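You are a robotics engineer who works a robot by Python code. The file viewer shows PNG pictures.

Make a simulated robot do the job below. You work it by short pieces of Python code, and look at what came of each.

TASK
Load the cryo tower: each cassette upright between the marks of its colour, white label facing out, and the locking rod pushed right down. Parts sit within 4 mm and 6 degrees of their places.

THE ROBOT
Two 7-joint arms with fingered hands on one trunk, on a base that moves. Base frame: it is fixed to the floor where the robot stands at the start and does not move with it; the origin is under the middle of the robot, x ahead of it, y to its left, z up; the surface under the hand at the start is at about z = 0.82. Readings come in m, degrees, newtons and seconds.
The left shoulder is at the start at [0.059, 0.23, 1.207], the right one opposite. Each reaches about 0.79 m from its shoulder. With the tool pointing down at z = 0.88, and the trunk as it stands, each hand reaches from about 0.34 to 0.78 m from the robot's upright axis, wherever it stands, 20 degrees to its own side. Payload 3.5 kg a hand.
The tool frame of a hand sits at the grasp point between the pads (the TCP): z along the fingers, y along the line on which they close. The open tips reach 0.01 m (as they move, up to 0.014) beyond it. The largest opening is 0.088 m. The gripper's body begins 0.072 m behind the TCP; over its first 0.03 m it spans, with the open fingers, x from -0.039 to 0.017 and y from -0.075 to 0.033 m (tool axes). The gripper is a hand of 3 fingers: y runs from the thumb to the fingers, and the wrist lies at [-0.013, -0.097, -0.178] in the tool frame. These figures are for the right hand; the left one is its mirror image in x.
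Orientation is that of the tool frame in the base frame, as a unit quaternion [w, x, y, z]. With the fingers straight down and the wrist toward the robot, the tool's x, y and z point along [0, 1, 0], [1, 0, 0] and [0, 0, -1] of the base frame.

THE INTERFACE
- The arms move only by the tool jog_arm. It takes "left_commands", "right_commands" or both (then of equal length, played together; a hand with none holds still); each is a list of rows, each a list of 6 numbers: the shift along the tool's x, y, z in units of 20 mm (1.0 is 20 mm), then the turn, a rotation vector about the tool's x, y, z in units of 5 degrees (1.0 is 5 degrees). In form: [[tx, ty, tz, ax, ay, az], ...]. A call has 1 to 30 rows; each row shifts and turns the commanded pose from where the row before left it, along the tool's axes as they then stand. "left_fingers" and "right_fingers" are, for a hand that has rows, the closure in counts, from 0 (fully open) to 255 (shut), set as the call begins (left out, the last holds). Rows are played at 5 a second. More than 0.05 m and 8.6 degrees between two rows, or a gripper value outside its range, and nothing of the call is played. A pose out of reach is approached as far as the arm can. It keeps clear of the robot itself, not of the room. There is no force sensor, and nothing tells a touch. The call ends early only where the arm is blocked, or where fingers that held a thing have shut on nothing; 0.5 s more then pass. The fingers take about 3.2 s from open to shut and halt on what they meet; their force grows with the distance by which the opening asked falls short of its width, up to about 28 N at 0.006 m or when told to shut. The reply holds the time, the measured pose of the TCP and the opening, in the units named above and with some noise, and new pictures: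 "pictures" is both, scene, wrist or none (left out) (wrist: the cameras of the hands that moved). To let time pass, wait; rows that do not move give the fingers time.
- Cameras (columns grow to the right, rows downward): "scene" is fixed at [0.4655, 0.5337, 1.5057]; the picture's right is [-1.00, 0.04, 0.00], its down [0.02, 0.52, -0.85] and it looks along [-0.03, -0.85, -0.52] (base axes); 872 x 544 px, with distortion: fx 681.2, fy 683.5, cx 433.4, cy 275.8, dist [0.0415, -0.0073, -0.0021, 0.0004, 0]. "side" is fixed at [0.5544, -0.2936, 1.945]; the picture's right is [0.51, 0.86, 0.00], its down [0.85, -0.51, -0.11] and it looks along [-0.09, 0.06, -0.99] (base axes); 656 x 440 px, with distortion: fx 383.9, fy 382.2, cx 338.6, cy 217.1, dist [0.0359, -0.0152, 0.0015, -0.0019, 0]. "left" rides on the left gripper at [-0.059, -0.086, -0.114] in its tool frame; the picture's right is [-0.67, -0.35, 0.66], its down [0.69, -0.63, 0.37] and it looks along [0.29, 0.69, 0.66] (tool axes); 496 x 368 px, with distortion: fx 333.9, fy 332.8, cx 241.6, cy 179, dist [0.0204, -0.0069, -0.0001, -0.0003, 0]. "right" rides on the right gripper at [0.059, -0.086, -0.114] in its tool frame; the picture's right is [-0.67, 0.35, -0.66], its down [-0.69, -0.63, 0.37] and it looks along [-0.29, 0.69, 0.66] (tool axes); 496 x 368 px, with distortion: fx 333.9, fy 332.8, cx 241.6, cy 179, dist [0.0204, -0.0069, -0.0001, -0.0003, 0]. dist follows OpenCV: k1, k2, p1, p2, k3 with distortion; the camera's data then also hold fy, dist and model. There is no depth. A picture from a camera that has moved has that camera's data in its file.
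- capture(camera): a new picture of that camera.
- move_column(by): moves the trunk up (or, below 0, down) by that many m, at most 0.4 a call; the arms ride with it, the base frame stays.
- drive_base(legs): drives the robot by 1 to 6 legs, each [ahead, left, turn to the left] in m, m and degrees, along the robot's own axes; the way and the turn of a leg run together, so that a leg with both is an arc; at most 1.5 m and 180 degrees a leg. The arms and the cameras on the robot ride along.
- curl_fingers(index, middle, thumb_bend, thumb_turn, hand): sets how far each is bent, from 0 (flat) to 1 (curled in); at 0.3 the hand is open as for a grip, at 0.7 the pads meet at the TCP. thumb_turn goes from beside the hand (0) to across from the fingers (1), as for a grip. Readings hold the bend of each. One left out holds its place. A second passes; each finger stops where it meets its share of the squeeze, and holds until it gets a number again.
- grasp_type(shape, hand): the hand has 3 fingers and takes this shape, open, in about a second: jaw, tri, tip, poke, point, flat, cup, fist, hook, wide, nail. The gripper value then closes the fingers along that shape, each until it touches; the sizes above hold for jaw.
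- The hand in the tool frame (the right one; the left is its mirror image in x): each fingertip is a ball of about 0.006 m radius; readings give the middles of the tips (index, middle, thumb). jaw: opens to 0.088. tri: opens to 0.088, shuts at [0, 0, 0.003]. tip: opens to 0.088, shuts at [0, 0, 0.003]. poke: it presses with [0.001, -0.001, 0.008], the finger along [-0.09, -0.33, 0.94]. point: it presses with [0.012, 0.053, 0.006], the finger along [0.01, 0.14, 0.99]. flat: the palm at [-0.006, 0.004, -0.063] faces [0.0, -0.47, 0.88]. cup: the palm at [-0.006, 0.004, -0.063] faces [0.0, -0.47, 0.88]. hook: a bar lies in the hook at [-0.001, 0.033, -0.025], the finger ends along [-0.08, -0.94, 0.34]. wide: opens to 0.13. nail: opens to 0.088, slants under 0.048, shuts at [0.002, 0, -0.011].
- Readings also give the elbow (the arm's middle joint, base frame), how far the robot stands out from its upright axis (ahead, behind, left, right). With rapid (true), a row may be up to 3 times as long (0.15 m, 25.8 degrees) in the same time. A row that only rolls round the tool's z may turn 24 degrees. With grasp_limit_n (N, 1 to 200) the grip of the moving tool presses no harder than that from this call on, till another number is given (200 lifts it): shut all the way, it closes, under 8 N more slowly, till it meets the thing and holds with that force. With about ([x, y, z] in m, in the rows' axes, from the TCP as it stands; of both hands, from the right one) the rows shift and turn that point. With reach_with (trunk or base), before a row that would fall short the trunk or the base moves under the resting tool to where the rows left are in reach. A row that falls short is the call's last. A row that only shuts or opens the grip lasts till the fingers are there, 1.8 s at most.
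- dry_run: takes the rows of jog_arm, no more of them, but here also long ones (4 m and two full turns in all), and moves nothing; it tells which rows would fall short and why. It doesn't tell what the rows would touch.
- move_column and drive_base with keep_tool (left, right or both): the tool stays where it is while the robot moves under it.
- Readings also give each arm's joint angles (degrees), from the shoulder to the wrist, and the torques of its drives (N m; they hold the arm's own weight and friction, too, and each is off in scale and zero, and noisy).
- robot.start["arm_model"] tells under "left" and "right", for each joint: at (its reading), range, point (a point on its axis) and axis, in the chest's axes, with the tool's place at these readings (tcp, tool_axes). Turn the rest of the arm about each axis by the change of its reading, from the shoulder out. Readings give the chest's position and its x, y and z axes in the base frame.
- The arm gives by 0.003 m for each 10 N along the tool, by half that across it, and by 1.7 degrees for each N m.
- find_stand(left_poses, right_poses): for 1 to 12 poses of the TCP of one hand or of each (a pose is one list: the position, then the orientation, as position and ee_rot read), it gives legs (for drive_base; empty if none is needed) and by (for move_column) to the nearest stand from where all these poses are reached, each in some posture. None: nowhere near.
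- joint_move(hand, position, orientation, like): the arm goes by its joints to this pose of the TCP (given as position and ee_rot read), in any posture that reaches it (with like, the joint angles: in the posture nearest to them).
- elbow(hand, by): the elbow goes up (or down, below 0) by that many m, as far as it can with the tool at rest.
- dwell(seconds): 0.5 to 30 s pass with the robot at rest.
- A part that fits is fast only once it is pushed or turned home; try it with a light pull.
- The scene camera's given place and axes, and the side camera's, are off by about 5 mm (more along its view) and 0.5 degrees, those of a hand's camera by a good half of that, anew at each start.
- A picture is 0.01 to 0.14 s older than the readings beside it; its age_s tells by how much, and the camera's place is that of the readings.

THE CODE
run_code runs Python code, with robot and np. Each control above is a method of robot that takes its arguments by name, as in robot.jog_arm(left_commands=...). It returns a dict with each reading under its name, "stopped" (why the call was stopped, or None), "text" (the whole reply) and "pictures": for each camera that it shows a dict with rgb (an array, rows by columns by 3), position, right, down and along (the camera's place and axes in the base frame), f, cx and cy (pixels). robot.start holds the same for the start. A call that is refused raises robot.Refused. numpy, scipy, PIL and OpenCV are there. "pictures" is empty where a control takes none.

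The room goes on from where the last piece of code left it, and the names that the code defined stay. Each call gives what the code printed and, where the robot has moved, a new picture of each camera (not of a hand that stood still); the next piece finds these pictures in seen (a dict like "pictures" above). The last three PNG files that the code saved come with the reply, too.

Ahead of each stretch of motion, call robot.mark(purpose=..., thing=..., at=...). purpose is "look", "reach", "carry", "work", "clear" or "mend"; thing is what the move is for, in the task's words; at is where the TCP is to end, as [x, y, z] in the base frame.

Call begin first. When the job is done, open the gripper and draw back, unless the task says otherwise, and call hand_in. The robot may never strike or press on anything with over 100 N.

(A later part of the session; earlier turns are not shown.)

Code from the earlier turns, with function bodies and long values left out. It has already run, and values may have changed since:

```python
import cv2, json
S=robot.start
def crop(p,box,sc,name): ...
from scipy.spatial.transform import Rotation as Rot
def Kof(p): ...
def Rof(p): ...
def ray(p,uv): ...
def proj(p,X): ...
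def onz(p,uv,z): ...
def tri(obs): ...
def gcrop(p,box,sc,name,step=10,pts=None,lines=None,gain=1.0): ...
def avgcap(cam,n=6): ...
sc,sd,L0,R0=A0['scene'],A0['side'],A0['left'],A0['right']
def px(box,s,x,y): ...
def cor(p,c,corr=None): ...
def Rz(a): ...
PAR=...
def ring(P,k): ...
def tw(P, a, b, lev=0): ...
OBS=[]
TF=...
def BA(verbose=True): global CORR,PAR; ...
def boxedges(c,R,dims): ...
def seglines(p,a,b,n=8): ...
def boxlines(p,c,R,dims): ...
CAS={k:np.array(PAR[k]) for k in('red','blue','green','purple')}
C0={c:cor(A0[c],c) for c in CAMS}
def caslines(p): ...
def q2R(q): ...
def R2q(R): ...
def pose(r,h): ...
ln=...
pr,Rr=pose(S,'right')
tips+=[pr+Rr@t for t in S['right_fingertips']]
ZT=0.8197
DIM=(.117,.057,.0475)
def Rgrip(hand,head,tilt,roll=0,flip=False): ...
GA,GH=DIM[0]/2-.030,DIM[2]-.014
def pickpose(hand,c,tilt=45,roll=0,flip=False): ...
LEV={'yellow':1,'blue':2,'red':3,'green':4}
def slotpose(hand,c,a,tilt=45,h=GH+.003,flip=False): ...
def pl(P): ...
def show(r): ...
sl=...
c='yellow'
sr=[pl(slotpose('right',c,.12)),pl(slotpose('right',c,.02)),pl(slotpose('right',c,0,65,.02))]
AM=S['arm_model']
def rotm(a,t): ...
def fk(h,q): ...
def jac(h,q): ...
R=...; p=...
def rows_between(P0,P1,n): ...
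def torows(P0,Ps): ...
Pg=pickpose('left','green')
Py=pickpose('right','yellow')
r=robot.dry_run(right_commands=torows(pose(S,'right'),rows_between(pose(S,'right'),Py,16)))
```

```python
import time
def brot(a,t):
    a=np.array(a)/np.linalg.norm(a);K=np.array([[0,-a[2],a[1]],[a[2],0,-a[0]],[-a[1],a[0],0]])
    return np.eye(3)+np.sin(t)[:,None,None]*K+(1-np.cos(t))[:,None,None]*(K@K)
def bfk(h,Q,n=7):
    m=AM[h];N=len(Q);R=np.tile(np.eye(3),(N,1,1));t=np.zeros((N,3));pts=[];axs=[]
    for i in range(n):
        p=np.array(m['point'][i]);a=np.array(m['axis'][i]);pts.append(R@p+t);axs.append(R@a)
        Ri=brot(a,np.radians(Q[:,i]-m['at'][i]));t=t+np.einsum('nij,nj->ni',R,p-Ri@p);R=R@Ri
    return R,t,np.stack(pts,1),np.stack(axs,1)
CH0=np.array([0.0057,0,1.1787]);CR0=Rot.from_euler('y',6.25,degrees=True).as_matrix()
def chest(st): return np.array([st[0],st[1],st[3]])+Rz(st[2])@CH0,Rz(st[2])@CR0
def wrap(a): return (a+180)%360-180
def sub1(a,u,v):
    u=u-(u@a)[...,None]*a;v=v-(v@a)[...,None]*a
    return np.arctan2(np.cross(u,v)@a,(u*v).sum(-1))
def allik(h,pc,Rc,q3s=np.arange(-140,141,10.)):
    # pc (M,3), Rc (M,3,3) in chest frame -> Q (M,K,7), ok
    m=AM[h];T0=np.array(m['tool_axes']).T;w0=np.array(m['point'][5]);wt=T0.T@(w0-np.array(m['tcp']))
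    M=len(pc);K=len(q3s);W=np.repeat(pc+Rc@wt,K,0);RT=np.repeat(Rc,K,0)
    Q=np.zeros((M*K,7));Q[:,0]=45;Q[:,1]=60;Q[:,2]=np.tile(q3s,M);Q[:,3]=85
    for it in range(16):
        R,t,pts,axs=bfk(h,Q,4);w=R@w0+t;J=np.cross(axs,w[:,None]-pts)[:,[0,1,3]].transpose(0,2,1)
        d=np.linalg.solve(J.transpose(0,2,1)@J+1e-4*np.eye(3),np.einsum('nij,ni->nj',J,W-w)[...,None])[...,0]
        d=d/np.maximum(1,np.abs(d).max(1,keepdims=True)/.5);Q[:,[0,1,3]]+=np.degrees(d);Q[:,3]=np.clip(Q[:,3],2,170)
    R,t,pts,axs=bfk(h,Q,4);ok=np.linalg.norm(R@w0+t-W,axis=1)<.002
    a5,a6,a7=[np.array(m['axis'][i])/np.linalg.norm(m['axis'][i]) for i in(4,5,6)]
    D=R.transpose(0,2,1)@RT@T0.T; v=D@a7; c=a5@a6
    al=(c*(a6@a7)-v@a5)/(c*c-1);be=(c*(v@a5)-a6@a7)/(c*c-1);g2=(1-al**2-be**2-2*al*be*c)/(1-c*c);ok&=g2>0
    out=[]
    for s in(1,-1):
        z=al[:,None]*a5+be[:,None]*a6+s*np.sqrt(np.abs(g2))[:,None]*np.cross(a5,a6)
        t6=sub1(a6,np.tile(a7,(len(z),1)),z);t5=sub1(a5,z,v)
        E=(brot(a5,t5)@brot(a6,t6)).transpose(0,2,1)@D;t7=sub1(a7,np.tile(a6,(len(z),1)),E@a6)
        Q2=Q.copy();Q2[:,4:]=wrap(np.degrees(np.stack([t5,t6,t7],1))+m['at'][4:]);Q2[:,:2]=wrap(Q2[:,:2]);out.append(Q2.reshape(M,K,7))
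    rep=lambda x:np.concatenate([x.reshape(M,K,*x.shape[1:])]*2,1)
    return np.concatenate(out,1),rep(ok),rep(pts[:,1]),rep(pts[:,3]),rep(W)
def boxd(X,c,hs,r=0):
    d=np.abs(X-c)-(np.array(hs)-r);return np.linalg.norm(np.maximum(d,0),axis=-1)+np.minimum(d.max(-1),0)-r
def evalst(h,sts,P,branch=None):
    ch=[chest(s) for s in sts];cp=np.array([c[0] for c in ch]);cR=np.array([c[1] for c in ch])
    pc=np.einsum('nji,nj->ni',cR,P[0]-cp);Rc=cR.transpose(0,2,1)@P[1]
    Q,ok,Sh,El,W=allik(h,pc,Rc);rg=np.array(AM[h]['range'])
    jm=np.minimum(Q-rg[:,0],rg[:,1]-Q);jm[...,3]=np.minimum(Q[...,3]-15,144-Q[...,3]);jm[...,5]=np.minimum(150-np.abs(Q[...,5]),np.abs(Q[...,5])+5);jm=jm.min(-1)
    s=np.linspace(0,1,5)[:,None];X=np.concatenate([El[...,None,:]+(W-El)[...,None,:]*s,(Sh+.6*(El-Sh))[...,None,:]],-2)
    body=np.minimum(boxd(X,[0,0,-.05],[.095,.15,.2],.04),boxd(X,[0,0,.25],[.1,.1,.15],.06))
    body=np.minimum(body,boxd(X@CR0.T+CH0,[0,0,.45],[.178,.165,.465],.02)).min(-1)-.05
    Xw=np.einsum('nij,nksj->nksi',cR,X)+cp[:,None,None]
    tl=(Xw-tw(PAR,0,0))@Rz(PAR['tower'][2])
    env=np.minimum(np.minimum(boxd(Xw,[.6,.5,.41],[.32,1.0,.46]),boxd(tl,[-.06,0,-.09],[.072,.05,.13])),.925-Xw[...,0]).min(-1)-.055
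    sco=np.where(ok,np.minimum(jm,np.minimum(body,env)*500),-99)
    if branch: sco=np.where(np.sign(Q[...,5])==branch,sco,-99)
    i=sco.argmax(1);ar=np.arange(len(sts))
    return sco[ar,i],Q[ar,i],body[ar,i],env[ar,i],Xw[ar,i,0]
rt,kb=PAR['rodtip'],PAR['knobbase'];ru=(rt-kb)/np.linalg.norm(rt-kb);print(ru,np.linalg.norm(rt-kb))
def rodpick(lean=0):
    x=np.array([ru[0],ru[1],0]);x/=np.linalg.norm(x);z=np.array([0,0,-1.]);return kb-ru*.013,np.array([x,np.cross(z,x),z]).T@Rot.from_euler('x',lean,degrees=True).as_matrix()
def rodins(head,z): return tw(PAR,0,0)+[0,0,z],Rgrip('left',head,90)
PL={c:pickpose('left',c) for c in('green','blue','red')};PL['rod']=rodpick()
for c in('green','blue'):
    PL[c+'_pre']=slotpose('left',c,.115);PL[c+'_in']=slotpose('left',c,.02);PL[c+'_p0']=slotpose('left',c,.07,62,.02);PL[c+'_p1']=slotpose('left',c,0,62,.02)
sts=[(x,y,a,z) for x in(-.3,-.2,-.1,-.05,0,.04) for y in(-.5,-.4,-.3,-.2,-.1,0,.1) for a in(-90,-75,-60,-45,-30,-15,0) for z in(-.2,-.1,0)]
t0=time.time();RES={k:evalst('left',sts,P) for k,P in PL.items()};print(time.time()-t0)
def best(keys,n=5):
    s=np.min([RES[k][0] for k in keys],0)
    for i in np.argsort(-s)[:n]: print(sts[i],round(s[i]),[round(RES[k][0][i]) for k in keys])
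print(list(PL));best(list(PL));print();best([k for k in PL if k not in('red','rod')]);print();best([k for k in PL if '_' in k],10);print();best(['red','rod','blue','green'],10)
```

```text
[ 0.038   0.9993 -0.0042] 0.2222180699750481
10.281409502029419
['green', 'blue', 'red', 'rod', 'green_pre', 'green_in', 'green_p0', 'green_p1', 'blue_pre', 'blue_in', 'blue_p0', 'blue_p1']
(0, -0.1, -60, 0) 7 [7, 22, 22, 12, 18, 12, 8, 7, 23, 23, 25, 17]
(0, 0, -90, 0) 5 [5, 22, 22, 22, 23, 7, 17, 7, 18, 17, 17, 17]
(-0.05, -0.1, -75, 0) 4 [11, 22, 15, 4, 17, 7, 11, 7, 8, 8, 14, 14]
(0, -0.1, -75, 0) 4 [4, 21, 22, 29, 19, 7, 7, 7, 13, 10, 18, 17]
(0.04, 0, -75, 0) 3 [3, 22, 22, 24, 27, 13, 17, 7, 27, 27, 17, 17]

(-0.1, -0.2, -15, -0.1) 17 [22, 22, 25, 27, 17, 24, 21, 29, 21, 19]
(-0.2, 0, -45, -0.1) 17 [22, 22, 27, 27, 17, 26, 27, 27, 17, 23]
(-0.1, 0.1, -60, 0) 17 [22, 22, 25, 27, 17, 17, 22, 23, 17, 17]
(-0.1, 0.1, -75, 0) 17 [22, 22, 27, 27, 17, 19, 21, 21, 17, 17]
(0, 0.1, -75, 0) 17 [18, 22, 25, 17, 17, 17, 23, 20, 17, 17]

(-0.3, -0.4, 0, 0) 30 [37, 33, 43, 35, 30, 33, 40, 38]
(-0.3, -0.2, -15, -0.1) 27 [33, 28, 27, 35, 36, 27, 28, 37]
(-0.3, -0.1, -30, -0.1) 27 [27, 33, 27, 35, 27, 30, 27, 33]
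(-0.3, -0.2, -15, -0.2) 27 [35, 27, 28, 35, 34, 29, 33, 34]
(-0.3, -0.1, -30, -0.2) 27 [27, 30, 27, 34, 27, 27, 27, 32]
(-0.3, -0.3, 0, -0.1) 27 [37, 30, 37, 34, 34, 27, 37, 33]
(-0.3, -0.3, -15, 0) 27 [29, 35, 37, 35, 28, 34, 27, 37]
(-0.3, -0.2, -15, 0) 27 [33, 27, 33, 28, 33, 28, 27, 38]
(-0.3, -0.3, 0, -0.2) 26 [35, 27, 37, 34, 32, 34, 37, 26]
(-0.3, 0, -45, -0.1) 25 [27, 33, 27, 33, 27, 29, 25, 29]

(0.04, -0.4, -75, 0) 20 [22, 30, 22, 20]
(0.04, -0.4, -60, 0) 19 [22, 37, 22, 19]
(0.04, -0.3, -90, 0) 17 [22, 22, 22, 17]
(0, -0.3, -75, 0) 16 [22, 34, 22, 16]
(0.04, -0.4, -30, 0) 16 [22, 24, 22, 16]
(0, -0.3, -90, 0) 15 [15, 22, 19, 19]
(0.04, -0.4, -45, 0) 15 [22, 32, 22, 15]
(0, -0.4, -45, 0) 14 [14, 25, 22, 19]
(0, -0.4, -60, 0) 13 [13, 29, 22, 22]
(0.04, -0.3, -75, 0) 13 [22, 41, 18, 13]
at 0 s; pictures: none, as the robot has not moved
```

```python
PR={'y':pickpose('right','yellow'),'y-pre':slotpose('right','yellow',.115),'y-in':slotpose('right','yellow',.02),'y-p1':slotpose('right','yellow',0,62,.02)}
for k,P in PR.items(): RES['R'+k]=evalst('right',sts,P)
PF={'y':pickpose('left','yellow',flip=True),'y-pre':slotpose('left','yellow',.115,flip=True),'y-in':slotpose('left','yellow',.02,flip=True),'y-p1':slotpose('left','yellow',0,62,.02,flip=True)}
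for k,P in PF.items(): RES['F'+k]=evalst('left',sts,P)
sl=[k for k in PL if '_' in k]
print('right');best(['R'+k for k in PR],8);print();best(['R'+k for k in PR]+sl,8);print();best(['R'+k for k in PR]+sl+['green'],8)
print('flip');best(['F'+k for k in PR],5);print();best(['F'+k for k in PR]+sl,8)
def rep(h,st,D,branch=None):
    print(h,st)
    for k,P in D.items():
        for b in (-1,1):
            s,Q,bo,en,el=evalst(h,[st],P,b);print('  %-10s'%k if b<0 else '   |','%4d'%s[0],np.round(Q[0]).astype(int),np.round(el[0],2),end='')
        print()
for st in [(-.2,-.1,-30,-.1),(-.25,-.2,-15,-.1)]:
    rep('left',st,{**PL,**{'F'+k:v for k,v in PF.items()},'ri':rodins(20,.26),'ri2':rodins(20,.02)});rep('right',st,PR)
rep('left',(0,-.27,-30,-.1),{k:PL[k] for k in('green','blue','red','rod')})
```

```text
24, 24, 21, 25, 20, 26, 22]
(-0.2, 0, -30, -0.2) 20 [32, 28, 33, 29, 23, 26, 23, 24, 20, 25, 20, 27, 20]
(-0.2, -0.1, -30, 0) 19 [30, 24, 25, 22, 27, 31, 19, 27, 27, 27, 21, 27, 22]
(-0.2, -0.3, 0, 0) 19 [32, 19, 24, 19, 27, 34, 22, 32, 26, 37, 27, 30, 22]
(-0.2, -0.2, -15, 0) 18 [32, 23, 26, 19, 27, 33, 18, 27, 27, 33, 24, 27, 22]
(-0.2, 0, -45, -0.1) 17 [27, 28, 22, 21, 27, 27, 17, 26, 27, 27, 17, 23, 22]
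(0, 0.1, -75, 0) 17 [24, 28, 22, 24, 25, 17, 17, 17, 23, 20, 17, 17, 18]
flip
(-0.3, -0.5, 0, 0) 39 [39, 45, 49, 47]
(-0.3, -0.5, 0, -0.1) 39 [39, 45, 49, 47]
(-0.3, 0, -30, -0.1) 39 [39, 47, 49, 47]
(-0.3, -0.4, 0, 0) 39 [39, 40, 49, 47]
(-0.3, -0.3, 0, -0.1) 39 [39, 42, 49, 47]

(-0.3, -0.4, 0, 0) 30 [39, 40, 49, 47, 37, 33, 43, 35, 30, 33, 40, 38]
(-0.3, -0.2, -15, -0.2) 27 [39, 41, 49, 47, 35, 27, 28, 35, 34, 29, 33, 34]
(-0.3, -0.2, -15, -0.1) 27 [39, 34, 49, 47, 33, 28, 27, 35, 36, 27, 28, 37]
(-0.3, -0.2, -15, 0) 27 [39, 33, 49, 47, 33, 27, 33, 28, 33, 28, 27, 38]
(-0.3, -0.1, -30, -0.2) 27 [37, 37, 49, 47, 27, 30, 27, 34, 27, 27, 27, 32]
(-0.3, -0.1, -30, -0.1) 27 [37, 31, 49, 47, 27, 33, 27, 35, 27, 30, 27, 33]
(-0.3, -0.3, 0, -0.1) 27 [39, 42, 49, 47, 37, 30, 37, 34, 34, 27, 37, 33]
(-0.3, -0.3, -15, 0) 26 [39, 26, 49, 47, 29, 35, 37, 35, 28, 34, 27, 37]
left (-0.2, -0.1, -30, -0.1)
  green        17 [ 105   59 -130   91   67  -74 -152] [0.27 0.09 1.17]   |    9 [ 43  48 -30  91 150 108 -79] [0.23 0.15 0.93]
  blue         22 [ 82  41 -90  39  99 -20  74] [0.27 0.02 1.05]   |   22 [  82   41  -90   39  -91   20 -115] [0.27 0.02 1.05]
  red         -99 [  94   36 -140   31 -164  -14   20] [ 0.27 -0.01  1.08]   |  -99 [  94   36 -140   31 -164  -14   20] [ 0.27 -0.01  1.08]
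  rod         -99 [  91   12 -140    2  148  -61   61] [ 0.21 -0.11  1.03]   |  -99 [  91   12 -140    2  148  -61   61] [ 0.21 -0.11  1.03]
  green_pre    27 [ 120   12 -120  100  124 -112 -102] [ 0.17 -0.15  1.19]   |   27 [ 120   12 -120  100 -129  112    5] [ 0.17 -0.15  1.19]
  green_in     27 [ 106   19 -110   82  112 -123 -115] [ 0.21 -0.11  1.13]   |   27 [ 113   15 -120   82 -136  110  -11] [ 0.19 -0.13  1.16]
  green_p0     20 [ 108   10 -120   91  116 -130  -84] [ 0.18 -0.15  1.12]   |   17 [ 117    3 -130   91 -137  112   16] [ 0.15 -0.17  1.15]
  green_p1     27 [ 104   12 -120   78  104 -121 -102] [ 0.19 -0.14  1.11]   |   17 [ 111    7 -130   77 -142  109    5] [ 0.17 -0.16  1.13]
  blue_pre     27 [ 138   18 -120  105  134 -108 -114] [ 0.13 -0.12  1.28]   |   27 [ 138   18 -120  105 -115  108   -3] [ 0.13 -0.12  1.28]
  blue_in      27 [ 128   21 -120   87  125 -111 -127] [ 0.17 -0.11  1.24]   |   27 [ 128   21 -120   87 -126  111  -19] [ 0.17 -0.11  1.24]
  blue_p0      26 [ 127   16 -120  100  124 -123  -93] [ 0.16 -0.13  1.23]   |   22 [ 127   16 -120  100 -142  123    2] [ 0.16 -0.13  1.23]
  blue_p1      27 [ 120   18 -120   87  113 -120 -107] [ 0.18 -0.12  1.2 ]   |   17 [ 128   13 -130   87 -131  106    1] [ 0.15 -0.14  1.22]
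  Fy           27 [ 111   38 -120  103  105 -112  126] [ 0.25 -0.03  1.18]   |   17 [ 118   32 -130  102 -136  100 -118] [ 0.23 -0.06  1.21]
  Fy-pre       13 [  57   29  -20  130   84 -120   15] [0.24 0.03 0.94]   |   12 [  79   59  -50  132 -148   81  155] [0.27 0.12 1.09]
  Fy-in        32 [ 65  43 -30 111  79 -89  -4] [0.26 0.07 1.  ]   |   24 [  78   57  -50  112 -139   70  141] [0.28 0.1  1.08]
  Fy-p1        28 [ 62  48 -40 116  54 -70  -8] [0.26 0.1  1.  ]   |    8 [ 48 -13  10 115 156 107  55] [ 0.09 -0.1   0.87]
  ri          -99 [ 138    2 -140   31  151 -160 -110] [ 0.09 -0.17  1.24]   |  -99 [ 138    2 -140   31  151 -160 -110] [ 0.09 -0.17  1.24]
  ri2          -1 [ 112  -24  140   23 -143 -146 -111] [ 0.07 -0.21  1.09]   |   -1 [112 -24 140  23 -80 146 -48] [ 0.07 -0.21  1.09]
right (-0.2, -0.1, -30, -0.1)
  y            32 [ 92  15 -90  77  51 -29 121] [ 0.02 -0.45  1.06]   |   20 [  92   15  -90   77 -143   29  -74] [ 0.02 -0.45  1.06]
  y-pre        25 [ 134   12 -100   91  130 -123 -123] [-0.   -0.35  1.26]   |   25 [ 134   12 -100   91 -136  123  -29] [-0.   -0.35  1.26]
  y-in         28 [ 126    7 -100   67  117 -119 -144] [ 0.02 -0.35  1.21]   |   22 [ 132    5 -110   67 -127  108  -37] [ 0.01 -0.32  1.23]
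  y-p1         27 [ 119    5 -100   70   99 -122 -127] [ 0.03 -0.35  1.17]   |   18 [ 133    0 -120   69 -131  100  -14] [ 0.02 -0.3   1.22]
left (-0.25, -0.2, -15, -0.1)
  green        21 [ 60  40 -40  64  33 -79 150] [0.14 0.08 0.97]   |   18 [  97   46 -120   64 -146   55  -28] [0.17 0.05 1.12]
  blue        -99 [  86   16 -140    2 -153  -37   18] [ 0.15 -0.07  1.01]   |  -99 [  86   16 -140    2 -153  -37   18] [ 0.15 -0.07  1.01]
  red         -99 [  97   28 -140   31 -150  -20    6] [ 0.17 -0.04  1.09]   |  -99 [  97   28 -140   31 -150  -20    6] [ 0.17 -0.04  1.09]
  rod         -99 [  93    5 -140    2  151  -58   50] [ 0.13 -0.14  1.03]   |  -99 [  93    5 -140    2  151  -58   50] [ 0.13 -0.14  1.03]
  green_pre    27 [ 119   16 -120  104  107 -107 -112] [ 0.12 -0.13  1.19]   |   23 [ 119   16 -120  104 -140  107    0] [ 0.12 -0.13  1.19]
  green_in     37 [ 106   18 -110   82   97 -110 -131] [ 0.15 -0.11  1.13]   |   23 [ 113   15 -120   82 -140   99  -14] [ 0.13 -0.13  1.16]
  green_p0     27 [ 107   13 -120   95   96 -121  -96] [ 0.14 -0.13  1.12]   |   15 [ 116    6 -130   94 -149  106   15] [ 0.11 -0.17  1.15]
  green_p1     32 [  97   15 -110   78   81 -118 -116] [ 0.15 -0.11  1.08]   |   23 [ 49   0 -40  77 100 119 -72] [ 0.05 -0.09  0.86]
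  blue_pre     33 [ 127   27 -110  109  118 -117 -117] [ 0.12 -0.09  1.25]   |   27 [ 137   22 -120  109 -124  100   -6] [ 0.08 -0.11  1.28]
  blue_in      34 [ 121   24 -110   87  109 -110 -137] [ 0.13 -0.1   1.21]   |   27 [ 128   20 -120   87 -129   98  -21] [ 0.11 -0.12  1.24]
  blue_p0      27 [ 126   19 -120  103  104 -113 -104] [ 0.11 -0.12  1.23]   |   17 [ 135   12 -130  103 -133   97   13] [ 0.07 -0.16  1.26]
  blue_p1      32 [ 113   21 -110   87   93 -117 -119] [ 0.14 -0.1   1.17]   |   19 [ 55  -3 -30  86  90 130 -95] [ 0.07 -0.11  0.89]
  Fy           37 [ 103   38 -110   95   87 -107  106] [ 0.17 -0.    1.14]   |   20 [ 44   6 -20  93 100 129 133] [ 0.06 -0.04  0.85]
  Fy-pre       23 [  55   20  -10  121   91 -119  -10] [0.12 0.01 0.91]   |   22 [  64   46  -30  122 -141   85  120] [0.15 0.1  1.  ]
  Fy-in        46 [ 65  29 -20  98  87 -93 -29] [0.15 0.02 0.97]   |   45 [  86   54  -60   99 -113   53  123] [0.16 0.1  1.11]
  Fy-p1        41 [ 55  27 -20 103  68 -75 -45] [0.13 0.03 0.93]   |   27 [  78   54  -60  104 -137   40  134] [0.16 0.11 1.07]
  ri          -99 [ 140   -1 -140   31  143 -146 -124] [ 0.03 -0.21  1.24]   |  -99 [ 140   -1 -140   31  143 -146 -124] [ 0.03 -0.21  1.24]
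  ri2           1 [  88  -21    0   26  -25 -149 -129] [ 0.05 -0.23  1.03]   |    1 [ 88 -21   0  26  34 149 -71] [ 0.05 -0.23  1.03]
right (-0.25, -0.2, -15, -0.1)
  y            32 [ 92  15 -90  71  47 -37 135] [ 0.05 -0.48  1.06]   |   12 [  98   14 -100   71 -151   32  -50] [ 0.05 -0.47  1.09]
  y-pre        17 [ 138    5 -110   76  143 -123 -124] [-0.   -0.35  1.26]   |   17 [ 138    5 -110   76 -122  123  -29] [-0.   -0.35  1.26]
  y-in         24 [ 126    2 -110   51  130 -122 -142] [ 0.03 -0.36  1.2 ]   |   24 [ 126    2 -110   51 -134  122  -47] [ 0.03 -0.36  1.2 ]
  y-p1         22 [ 120    0 -110   54  113 -123 -127] [ 0.04 -0.36  1.17]   |   20 [ 126   -3 -120   54 -135  114  -25] [ 0.03 -0.34  1.18]
left (0, -0.27, -30, -0.1)
  green         1 [ -10   85  -10  142   48 -110 -160] [0.31 0.18 1.04]   |    1 [-13  67   0 142 148 115 -72] [0.27 0.17 0.96]
  blue         22 [ 46  87 -60 121  31 -42 146] [0.4  0.1  1.07]   |    6 [ 110   81 -140  120  157   39   -2] [0.43 0.03 1.19]
  red          19 [ 77  20  90  34   0 -60  11] [ 0.45 -0.19  1.  ]   |   19 [ 83  21 110  34 134  56 152] [ 0.46 -0.19  1.03]
  rod           2 [ 84  31 -70  36  75 -72  78] [ 0.46 -0.2   1.05]   |    2 [  84   31  -70   36 -146   72 -142] [ 0.46 -0.2   1.05]
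at 0 s; pictures: none, as the robot has not moved
```

```python
PF={c:pickpose('left',c,flip=True) for c in('yellow','green','blue')}
for c in('yellow','green'):
    PF[c+'_pre']=slotpose('left',c,.115,flip=True);PF[c+'_in']=slotpose('left',c,.02,flip=True);PF[c+'_p1']=slotpose('left',c,0,58,.02,flip=True)
sts=[(x,y,a,z) for x in(-.3,-.25,-.2,-.15,-.1,-.05,0) for y in(-.3,-.2,-.1,0,.1,.2) for a in(-90,-75,-60,-45,-30,-15,0) for z in(-.2,-.1,0)]
RES={k:evalst('left',sts,P,-1) for k,P in PF.items()}
print(list(PF));best(list(PF),8);print();best([k for k in PF if k!='blue'],12)
def rep1(h,st,D,b=-1):
    print(h,st)
    for k,P in D.items():
        s,Q,bo,en,el=evalst(h,[st],P,b);print('  %-10s'%k,'%4d'%s[0],np.round(Q[0]).astype(int),np.round(el[0],2),round(bo[0],3),round(en[0],3))
rep1('left',(-.2,-.1,-25,-.1),PF);rep1('left',(-.2,0,-30,0),PF)
```

```text
['yellow', 'green', 'blue', 'yellow_pre', 'yellow_in', 'yellow_p1', 'green_pre', 'green_in', 'green_p1']
(0, 0.2, -75, -0.1) 14 [17, 16, 24, 27, 33, 31, 29, 34, 14]
(0, 0.1, -60, -0.1) 14 [17, 14, 26, 18, 24, 22, 21, 26, 14]
(0, 0.1, -60, 0) 13 [17, 23, 13, 18, 24, 24, 31, 35, 14]
(0, 0.2, -90, 0) 12 [14, 20, 27, 12, 18, 19, 26, 30, 14]
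(-0.05, 0.2, -90, -0.1) 11 [15, 15, 13, 11, 21, 19, 13, 22, 14]
(0, 0.2, -90, -0.1) 10 [10, 12, 21, 13, 19, 17, 15, 20, 14]
(0, 0.1, -60, -0.2) 10 [10, 10, 17, 25, 31, 26, 17, 22, 14]
(0, 0, -45, -0.1) 8 [17, 15, 22, 8, 15, 13, 11, 17, 14]

(-0.15, 0, -30, -0.1) 14 [27, 31, 26, 44, 41, 27, 35, 14]
(-0.15, 0, -30, 0) 14 [28, 31, 25, 43, 43, 37, 35, 14]
(-0.25, 0, -30, -0.1) 14 [37, 18, 39, 49, 44, 40, 35, 14]
(-0.1, 0, -15, -0.1) 14 [22, 31, 34, 48, 44, 36, 35, 14]
(-0.2, 0, -30, -0.1) 14 [31, 31, 31, 49, 44, 33, 35, 14]
(-0.2, 0, -15, -0.2) 14 [30, 19, 53, 47, 44, 45, 35, 14]
(-0.05, 0.1, -30, -0.1) 14 [19, 31, 43, 46, 44, 34, 35, 14]
(-0.25, -0.1, -30, -0.1) 14 [34, 26, 22, 43, 40, 24, 35, 14]
(-0.2, -0.1, -15, -0.2) 14 [37, 31, 34, 49, 44, 26, 35, 14]
(-0.2, -0.1, -15, -0.1) 14 [37, 25, 27, 49, 44, 30, 35, 14]
(-0.25, 0, -30, -0.2) 14 [34, 26, 45, 49, 44, 36, 35, 14]
(-0.05, 0, -30, 0) 14 [26, 31, 19, 31, 32, 31, 35, 14]
left (-0.2, -0.1, -25, -0.1)
  yellow       29 [ 105   34 -110   97  103 -120  124] [ 0.24 -0.    1.15] 0.14 0.078
  green        29 [  55   58  -40   60  134  -62 -103] [0.23 0.2  1.  ] 0.195 0.063
  blue        -99 [ 100   32 -140   35 -120 -106 -144] [0.25 0.01 1.11] 0.147 0.063
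  yellow_pre   18 [  58   20  -20  126   82 -122    9] [0.21 0.02 0.93] 0.135 0.037
  yellow_in    37 [ 73  42 -40 106  79 -80  -6] [0.26 0.09 1.03] 0.172 0.098
  yellow_p1    35 [ 66  40 -40 109  60 -71 -13] [0.25 0.09 1.  ] 0.17 0.074
  green_pre    20 [ 32  19 -30 124  51 -90 -18] [0.12 0.09 0.83] 0.092 0.089
  green_in     35 [  94   49 -100  105   33  -33   32] [0.26 0.08 1.12] 0.17 0.07
  green_p1     14 [ 110   36 -130  102   -5  -46   88] [0.24 0.01 1.17] 0.139 0.029
left (-0.2, 0, -30, 0)
  yellow       35 [  92   16 -110   67   97 -114  117] [ 0.22 -0.    1.15] 0.122 0.078
  green        31 [  52   45  -40   48  127  -51 -112] [0.24 0.21 1.05] 0.177 0.063
  blue        -99 [  91   27 -140   31 -121  -96 -151] [0.25 0.05 1.15] 0.145 0.063
  yellow_pre   31 [  49   12  -30  113   52 -100   -6] [0.17 0.08 0.97] 0.109 0.097
  yellow_in    49 [ 90  42 -80  94  59 -47  10] [0.27 0.11 1.2 ] 0.162 0.098
  yellow_p1    44 [  99   40 -100   94   27  -41   40] [0.26 0.09 1.23] 0.153 0.088
  green_pre    42 [ 49  28 -60 101  29 -60   5] [0.2  0.14 0.99] 0.131 0.086
  green_in     35 [  84   32 -100   81   22  -31   39] [0.26 0.07 1.14] 0.151 0.07
  green_p1     14 [  96   19 -130   75   -4  -43   91] [0.23 0.01 1.17] 0.128 0.029
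at 0 s; pictures: none, as the robot has not moved
```

```python
for uv in [(0,0),(0,84),(52,62),(230,0),(490,0),(600,0)]: print('side floor',uv,onz(C0['side'],uv,0))
for uv in [(628,130),(672,130),(700,160),(730,375),(275,110),(178,250)]: print('scene floor',uv,onz(C0['scene'],uv,0))
ST=S
def emu(P,st):
    x,y,a=ST['robot x, y, heading'];M=Rz(a-st[2])
    return M@(P[0]-[st[0],st[1],st[3]])+[x,y,0],M@P[1]
def up(P,dz): return P[0]+[0,0,dz],P[1]
def back(P,d): return P[0]-P[1][:,2]*d,P[1]
def dry(h,Ps,st=None):
    if st is not None: Ps=[emu(P,st) for P in Ps]
    r=robot.dry_run(**{h+'_commands':torows(pose(ST,h),Ps)});return r['text'].split('\n')[0]
def slotseq(c,flip):
    f=dict(flip=flip);return [slotpose('left',c,.125,**f),slotpose('left',c,.02,**f),slotpose('left',c,.075,58,.02,**f),slotpose('left',c,-.003,58,.02,**f),slotpose('left',c,.06,58,.02,**f)]
Py=pickpose('left','yellow',flip=True);Pg=pickpose('left','green',flip=True)
seq=[up(back(Py,.04),.05),Py,up(Py,.06)]+slotseq('yellow',True)+[up(back(Pg,.04),.05),Pg,up(Pg,.04)]+slotseq('green',True)
for st in [(-.2,0,-30,0),(-.17,0,-30,0),(-.15,0,-25,0),(-.15,0,-15,0),(-.2,0,-30,-.1),(-.15,0,-20,-.1),(-.2,-.05,-25,0)]: print(st,dry('left',seq,st))
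```

```text
side floor (0, 0) [-1.558  -1.1356  0.    ]
side floor (0, 84) [-1.1344 -1.3414  0.    ]
side floor (52, 62) [-1.1067 -1.0582  0.    ]
side floor (230, 0) [-0.9393 -0.088   0.    ]
side floor (490, 0) [-0.2194  1.1069 -0.    ]
side floor (600, 0) [0.0854 1.6039 0.    ]
scene floor (628, 130) [-0.964  -3.6979  0.    ]
scene floor (672, 130) [-1.2459 -3.6846  0.    ]
scene floor (700, 160) [-1.2369 -3.1715  0.    ]
scene floor (730, 375) [-0.6213 -1.2507  0.    ]
scene floor (275, 110) [ 1.385  -4.1737  0.    ]
scene floor (178, 250) [ 1.504  -2.1896  0.    ]
(-0.2, 0, -30, 0) every row is in reach
(-0.17, 0, -30, 0) every row is in reach
(-0.15, 0, -25, 0) every row is in reach
(-0.15, 0, -15, 0) every row is in reach
(-0.2, 0, -30, -0.1) every row is in reach
(-0.15, 0, -20, -0.1) every row is in reach
(-0.2, -0.05, -25, 0) every row is in reach
at 0 s; pictures: scene, side
```

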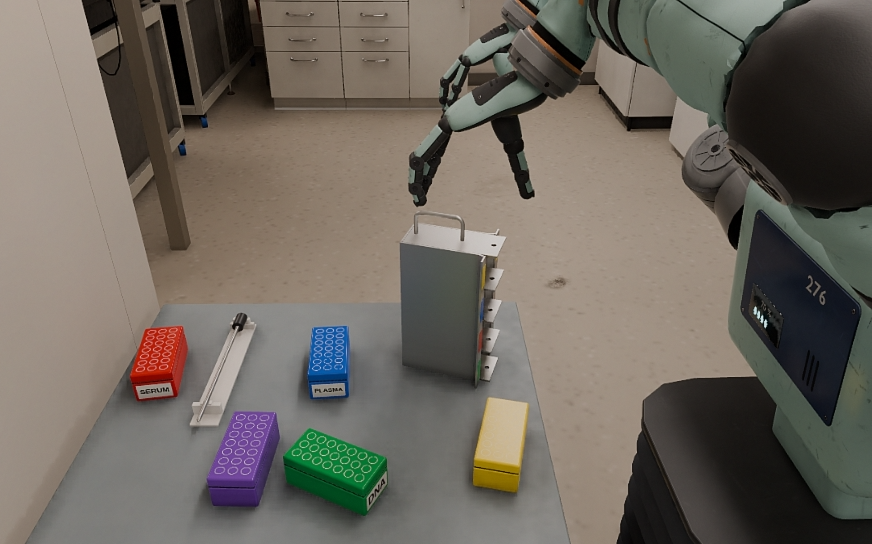

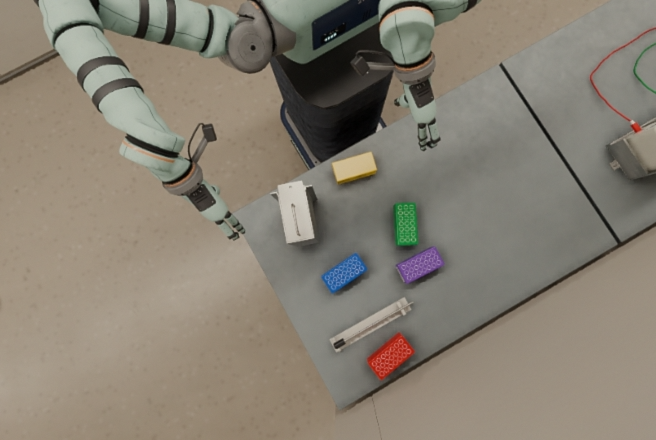

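```python
def leg_to(st):
    x,y,a=ST['robot x, y, heading'];th=st[2]-a
    v=Rz(-(a+th/2))@np.array([st[0]-x,st[1]-y,0])/np.sinc(th/360)
    return [float(v[0]),float(v[1]),float(th)]
robot.mark(purpose='reach',thing='yellow cassette',at=[float(v) for v in Py[0]])
lg=leg_to((-.2,0,-25));print(lg)
ST=robot.drive_base(legs=[lg]);print(ST['text'])
```

```text
[-0.19488676365349275, -0.0411121328984813, -24.9]
t: 2.3
left_position: [0.1418, -0.2114, 1.2441]
left_ee_rot: [-0.001, 0.844, 0.536, 0.001]
left_width: 0.0875
left_shape: jaw
left_bend: [0.3, 0.3, 0.3, 0.97]
left_fingertips: [[-0.0042, 0.0487, 0.0023], [0.0092, 0.0503, 0.003], [0.0003, -0.0501, 0.0015]]
left_joint angles: [138.0, 39.7, -82.1, 100.2, 130.2, -104.4, 123.2]
left_joint torques: [9.05, 6.1, 3.6, -2.81, -0.34, 0.11, 0.04]
left_elbow: [0.156, 0.1153, 1.4207]
right_position: [-0.0643, -0.5442, 1.2001]
right_ee_rot: [-0.001, 0.844, 0.537, 0.001]
right_width: 0.0877
right_shape: jaw
right_bend: [0.3, 0.3, 0.3, 0.97]
right_fingertips: [[0.0049, 0.0489, 0.0017], [-0.0092, 0.0506, 0.003], [0.0001, -0.0501, 0.0016]]
right_joint angles: [49.8, 142.7, -39.3, 118.0, 145.8, -57.2, 20.5]
right_joint torques: [1.65, 6.28, 4.24, -3.79, -0.01, 0.17, 0.05]
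right_elbow: [-0.4148, -0.3908, 1.3823]
trunk travel left (down, up): [-0.254, 0.2]
robot x, y, heading: [-0.1981, 0.0007, -25.2]
stands out: [0.465, 0.253, 0.31, 0.523]
chest position: [-0.1981, -0.0002, 1.1788]
chest axes: [[0.9004, -0.4216, -0.1075], [0.4243, 0.9055, 0.0017], [0.0967, -0.0472, 0.9942]]
at 2 s; pictures: scene, right, left, side
```

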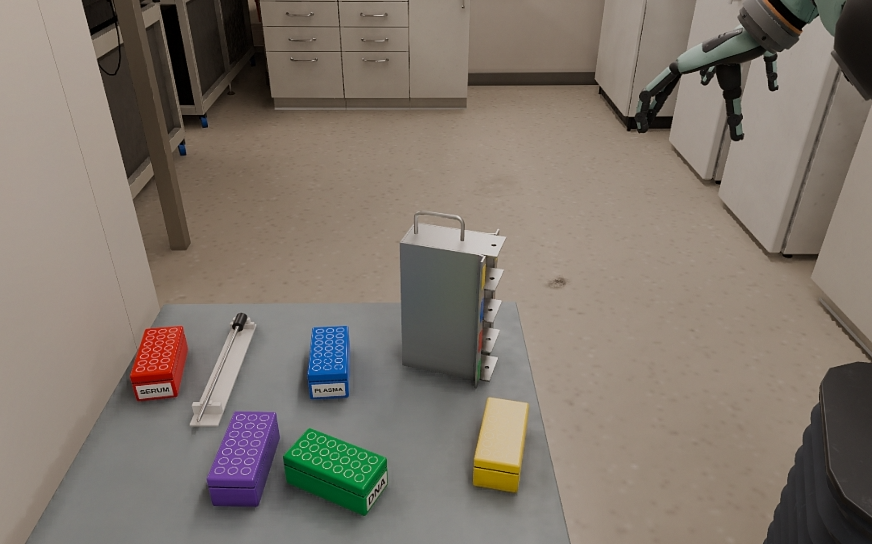

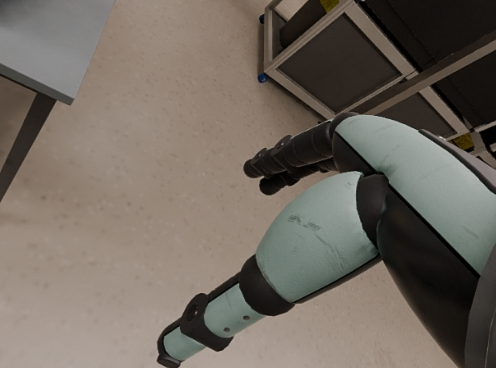

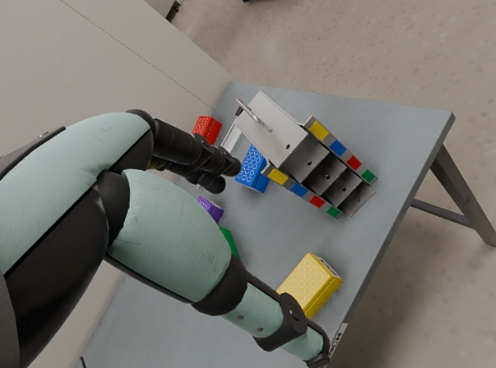

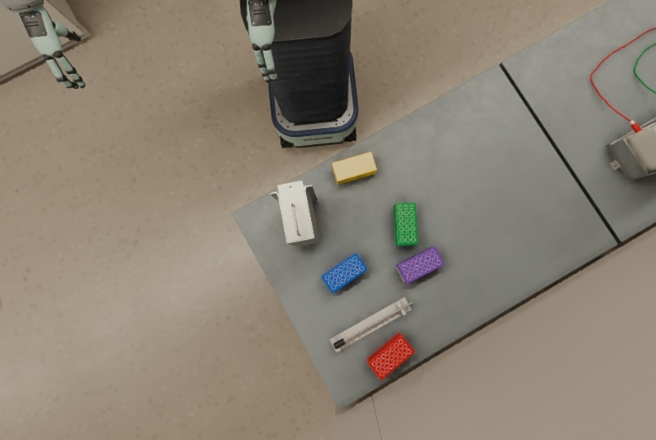

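```python
L1=avgcap('left',6); p=cor(L1,'left')
def towerpts(): return [TF[k](PAR,l) for l in range(5) for k in('hole','frontR','frontL')]+[TF[k](PAR) for k in('backR','backL','flR','flL')]
gcrop(p,(230,80,390,230),7,'a.png',pts=proj(p,towerpts()),gain=1.3)
gcrop(p,(265,240,355,330),10,'b.png',lines=caslines(p),gain=1.2)
gcrop(p,(255,110,385,225),9,'c.png',gain=1.5)
```

```text
at 2 s; pictures: a.png, b.png, c.png
```

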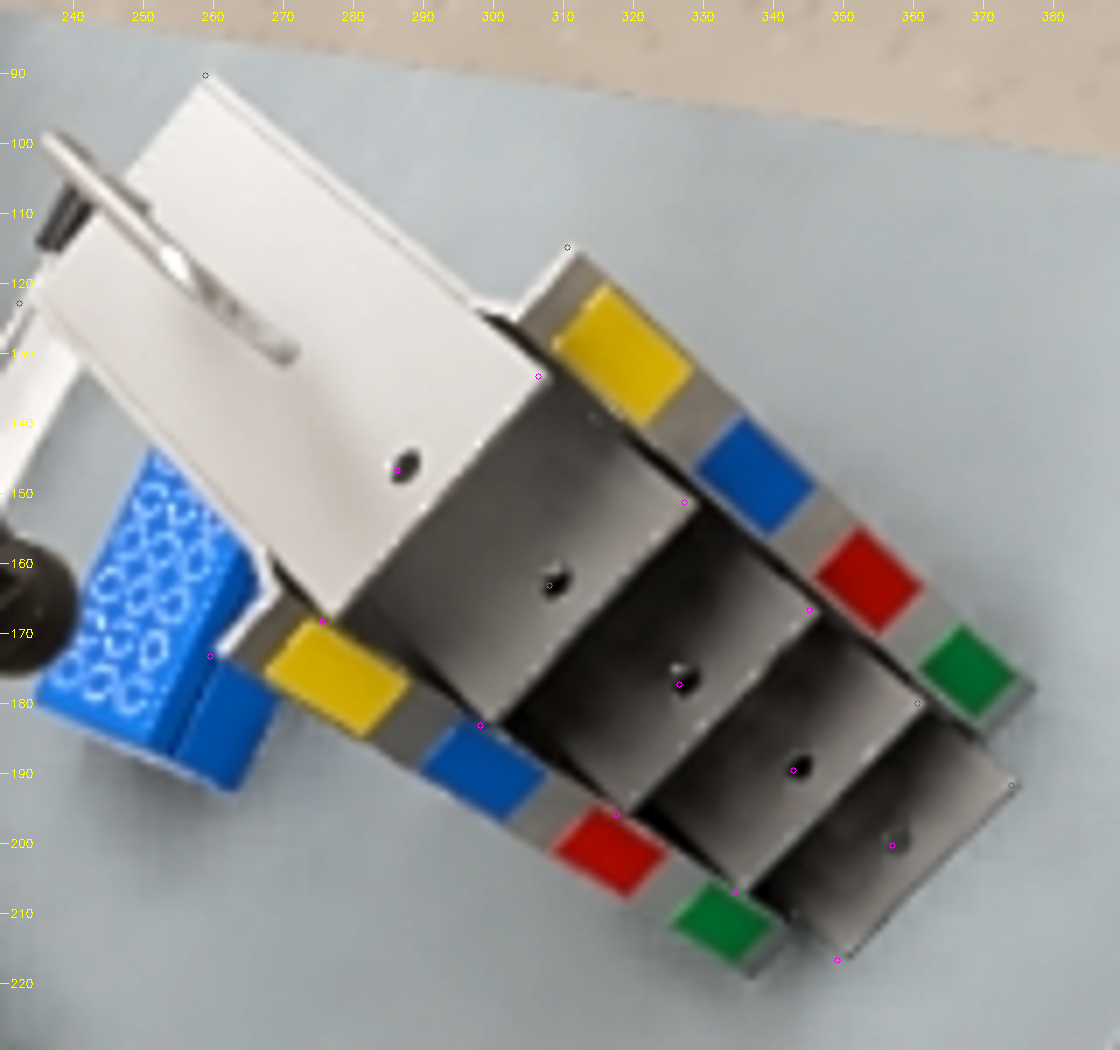

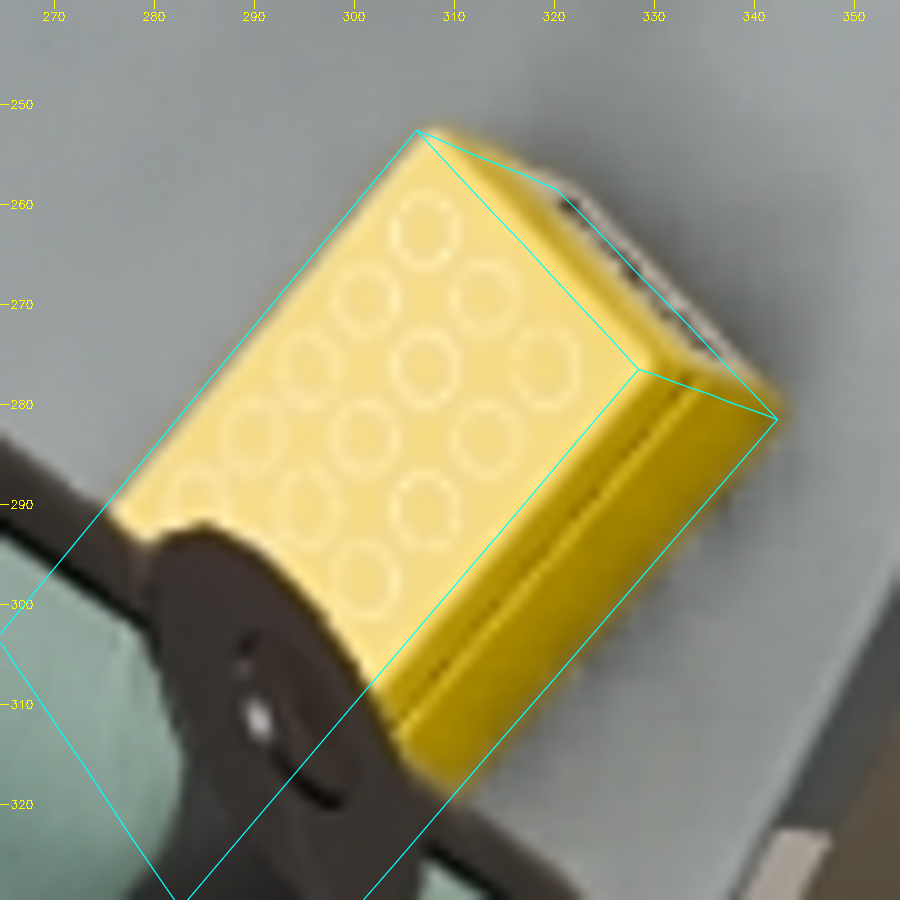

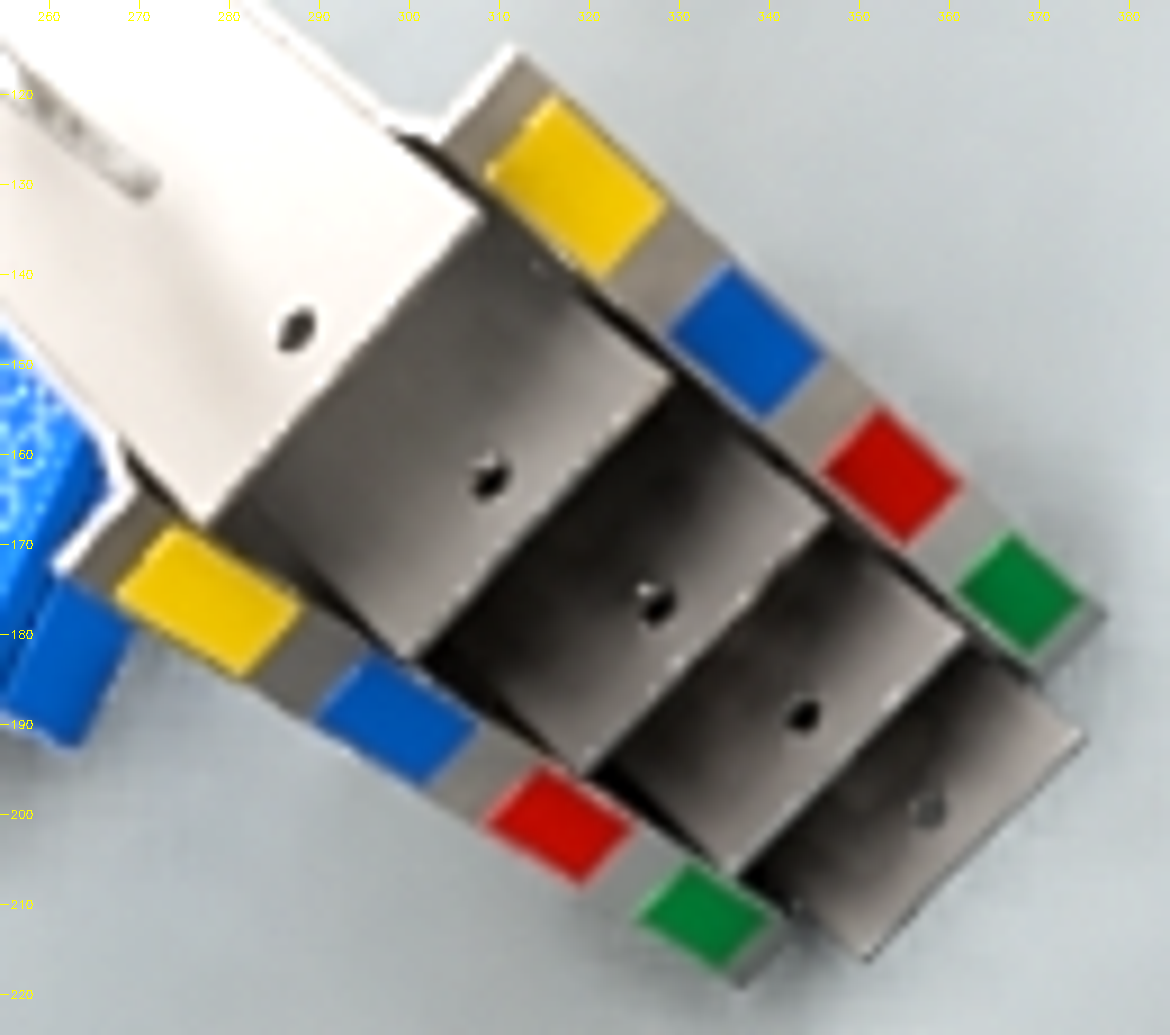

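```python
PAR['mk']=np.array([-.0035,.043,.0265])
def markpt(P,l,s): return tw(P,P['mk'][0],s*P['mk'][1],l)+[0,0,P['mk'][2]]
def colmask(rgb,c):
    f=rgb.astype(float);r,g,b=f[...,0],f[...,1],f[...,2]
    return {'yellow':np.minimum(r,g)-b,'blue':b-r,'red':r-g,'green':g-r}[c]
def findmark(pic,cam,c,s):
    p=cor(pic,cam);l=LEV[c];m=PAR['mk']
    poly=proj(p,[tw(PAR,m[0],s*m[1]+db,l)+[0,0,m[2]+dz] for db,dz in((-.013,-.026),(.013,-.026),(.013,.026),(-.013,.026))])
    M=np.zeros(pic['rgb'].shape[:2],np.uint8);cv2.fillPoly(M,[np.round(poly).astype(np.int32)],1)
    v=colmask(pic['rgb'],c);mx=np.percentile(v[M>0],90);w=np.clip((v-.3*mx)/(.4*mx),0,1)*M
    yy,xx=np.mgrid[:v.shape[0],:v.shape[1]];return ((w*xx).sum()/w.sum(),(w*yy).sum()/w.sum())
def addmarks(pic,cam,which,tag,sig=.4):
    for c,s in which: 
        uv=findmark(pic,cam,c,s);OBS.append((pic,cam,uv,(lambda P,l=LEV[c],s=s:markpt(P,l,s)),sig,f'{tag} mark {c}{s}'))
def addtw(pic,cam,box,s,D,tag,sig=.5):
    for (k,l),xy in D.items(): OBS.append((pic,cam,px(box,s,*xy),(lambda P,k=k,l=l:TF[k](P,l)),sig,f'{tag} {k}{l}'))
addmarks(L1,'left',[(c,s) for c in LEV for s in(-1,1)],'L1')
addtw(L1,'left',(255,110),9,{('hole',0):(296,330),('hole',1):(490,476),('hole',2):(655,602),('hole',3):(803,714),('hole',4):(927,808),('frontR',0):(485,212),('frontR',1):(676,377),('frontR',2):(834,515),('frontR',3):(970,631),('frontR',4):(1086,735),('frontL',0):(205,528),('frontL',1):(405,660),('frontL',2):(580,775),('frontL',3):(733,875),('frontL',4):(865,960)},'L1')
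addtw(L1,'left',(230,80),7,{('backR',0):(210,74),('backL',0):(27,296)},'L1')
PAR['yellow']=CAS['yellow'].copy()
for k,xy in {('yellow',3,1):(424,229),('yellow',3,-1):(546,367),('yellow',2,0):(424,367),('yellow',1,-1):(425,509),('yellow',0,-1):(363,580),('yellow',2,1):(367,298)}.items(): OBS.append((L1,'left',px((265,240),10,*xy),(lambda P,k=k:ring(P,k)),.4,str(k)))
for k,xy in {('yellow',-3,1):(286,581),('yellow',-3,0):(387,596),('yellow',-2,1):(299,510),('yellow',-1,1):(312,443)}.items(): OBS.append((sc,'scene',px((450,380),8,*xy),(lambda P,k=k:ring(P,k)),.4,str(k)))
BA()
for k in CAS: CAS[k]=np.array(PAR[k])
```

```text
scene [-0.0012  0.0001 -0.0053] [ 0.1631  0.0532 -0.2259]
side [-0.0014  0.0013 -0.0026] [-0.1821 -0.2401 -0.0225]
left [ 0.0006  0.0008 -0.0017] [-0.1467  0.1661 -0.1646]
right [-0.0005  0.0001 -0.0009] [ 0.0913 -0.0601  0.1469]
ztop [0.8653] +- [0.002]
pitch [0.0155 0.0161] +- [0.     0.0001]
red [ 0.8547 -0.3141 97.7244] +- [0.0024 0.0017 0.2635]
blue [ 0.594  -0.3072 93.0818] +- [0.0018 0.0015 0.2461]
green [  0.5658  -0.0838 151.294 ] +- [0.0016 0.0012 0.2217]
purple [  0.6853  -0.1114 -93.874 ] +- [0.0018 0.0013 0.2253]
tower [  0.3471  -0.3109 160.3875] +- [0.0015 0.0013 0.1586]
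tz [1.0396 0.0553] +- [0.0017 0.0002]
tdim [0.0123 0.0303 0.1305 0.0333 0.0046 0.0516] +- [0.0003 0.0002 0.0006 0.0003 0.0006 0.0007]
rodtip [ 0.765  -0.1815  0.8387] +- [0.0022 0.0016 0.0023]
knobbase [ 0.7566 -0.4043  0.8396] +- [0.0025 0.0021 0.0025]
trayA [ 0.7431 -0.1945  0.8183] +- [0.0022 0.0017 0.0024]
trayB [ 0.7343 -0.4402  0.8195] +- [0.0025 0.0022 0.0026]
y1 [ 0.3605 -0.19    0.8635] +- [0.0017 0.0023 0.0029]
y2 [ 0.3043 -0.1753  0.8636] +- [0.0016 0.0023 0.0029]
y3 [ 0.3338 -0.0593  0.8638] +- [0.0015 0.0021 0.0029]
y4 [ 0.3903 -0.0737  0.864 ] +- [0.0015 0.0021 0.0029]
mk [-0.0025  0.0424  0.0284] +- [0.0019 0.0003 0.0023]
yellow [   0.3475   -0.1244 -104.1282] +- [0.0013 0.0011 0.4165]
rms 0.4293484168039028
at 2 s; pictures: none, as the robot has not moved
```

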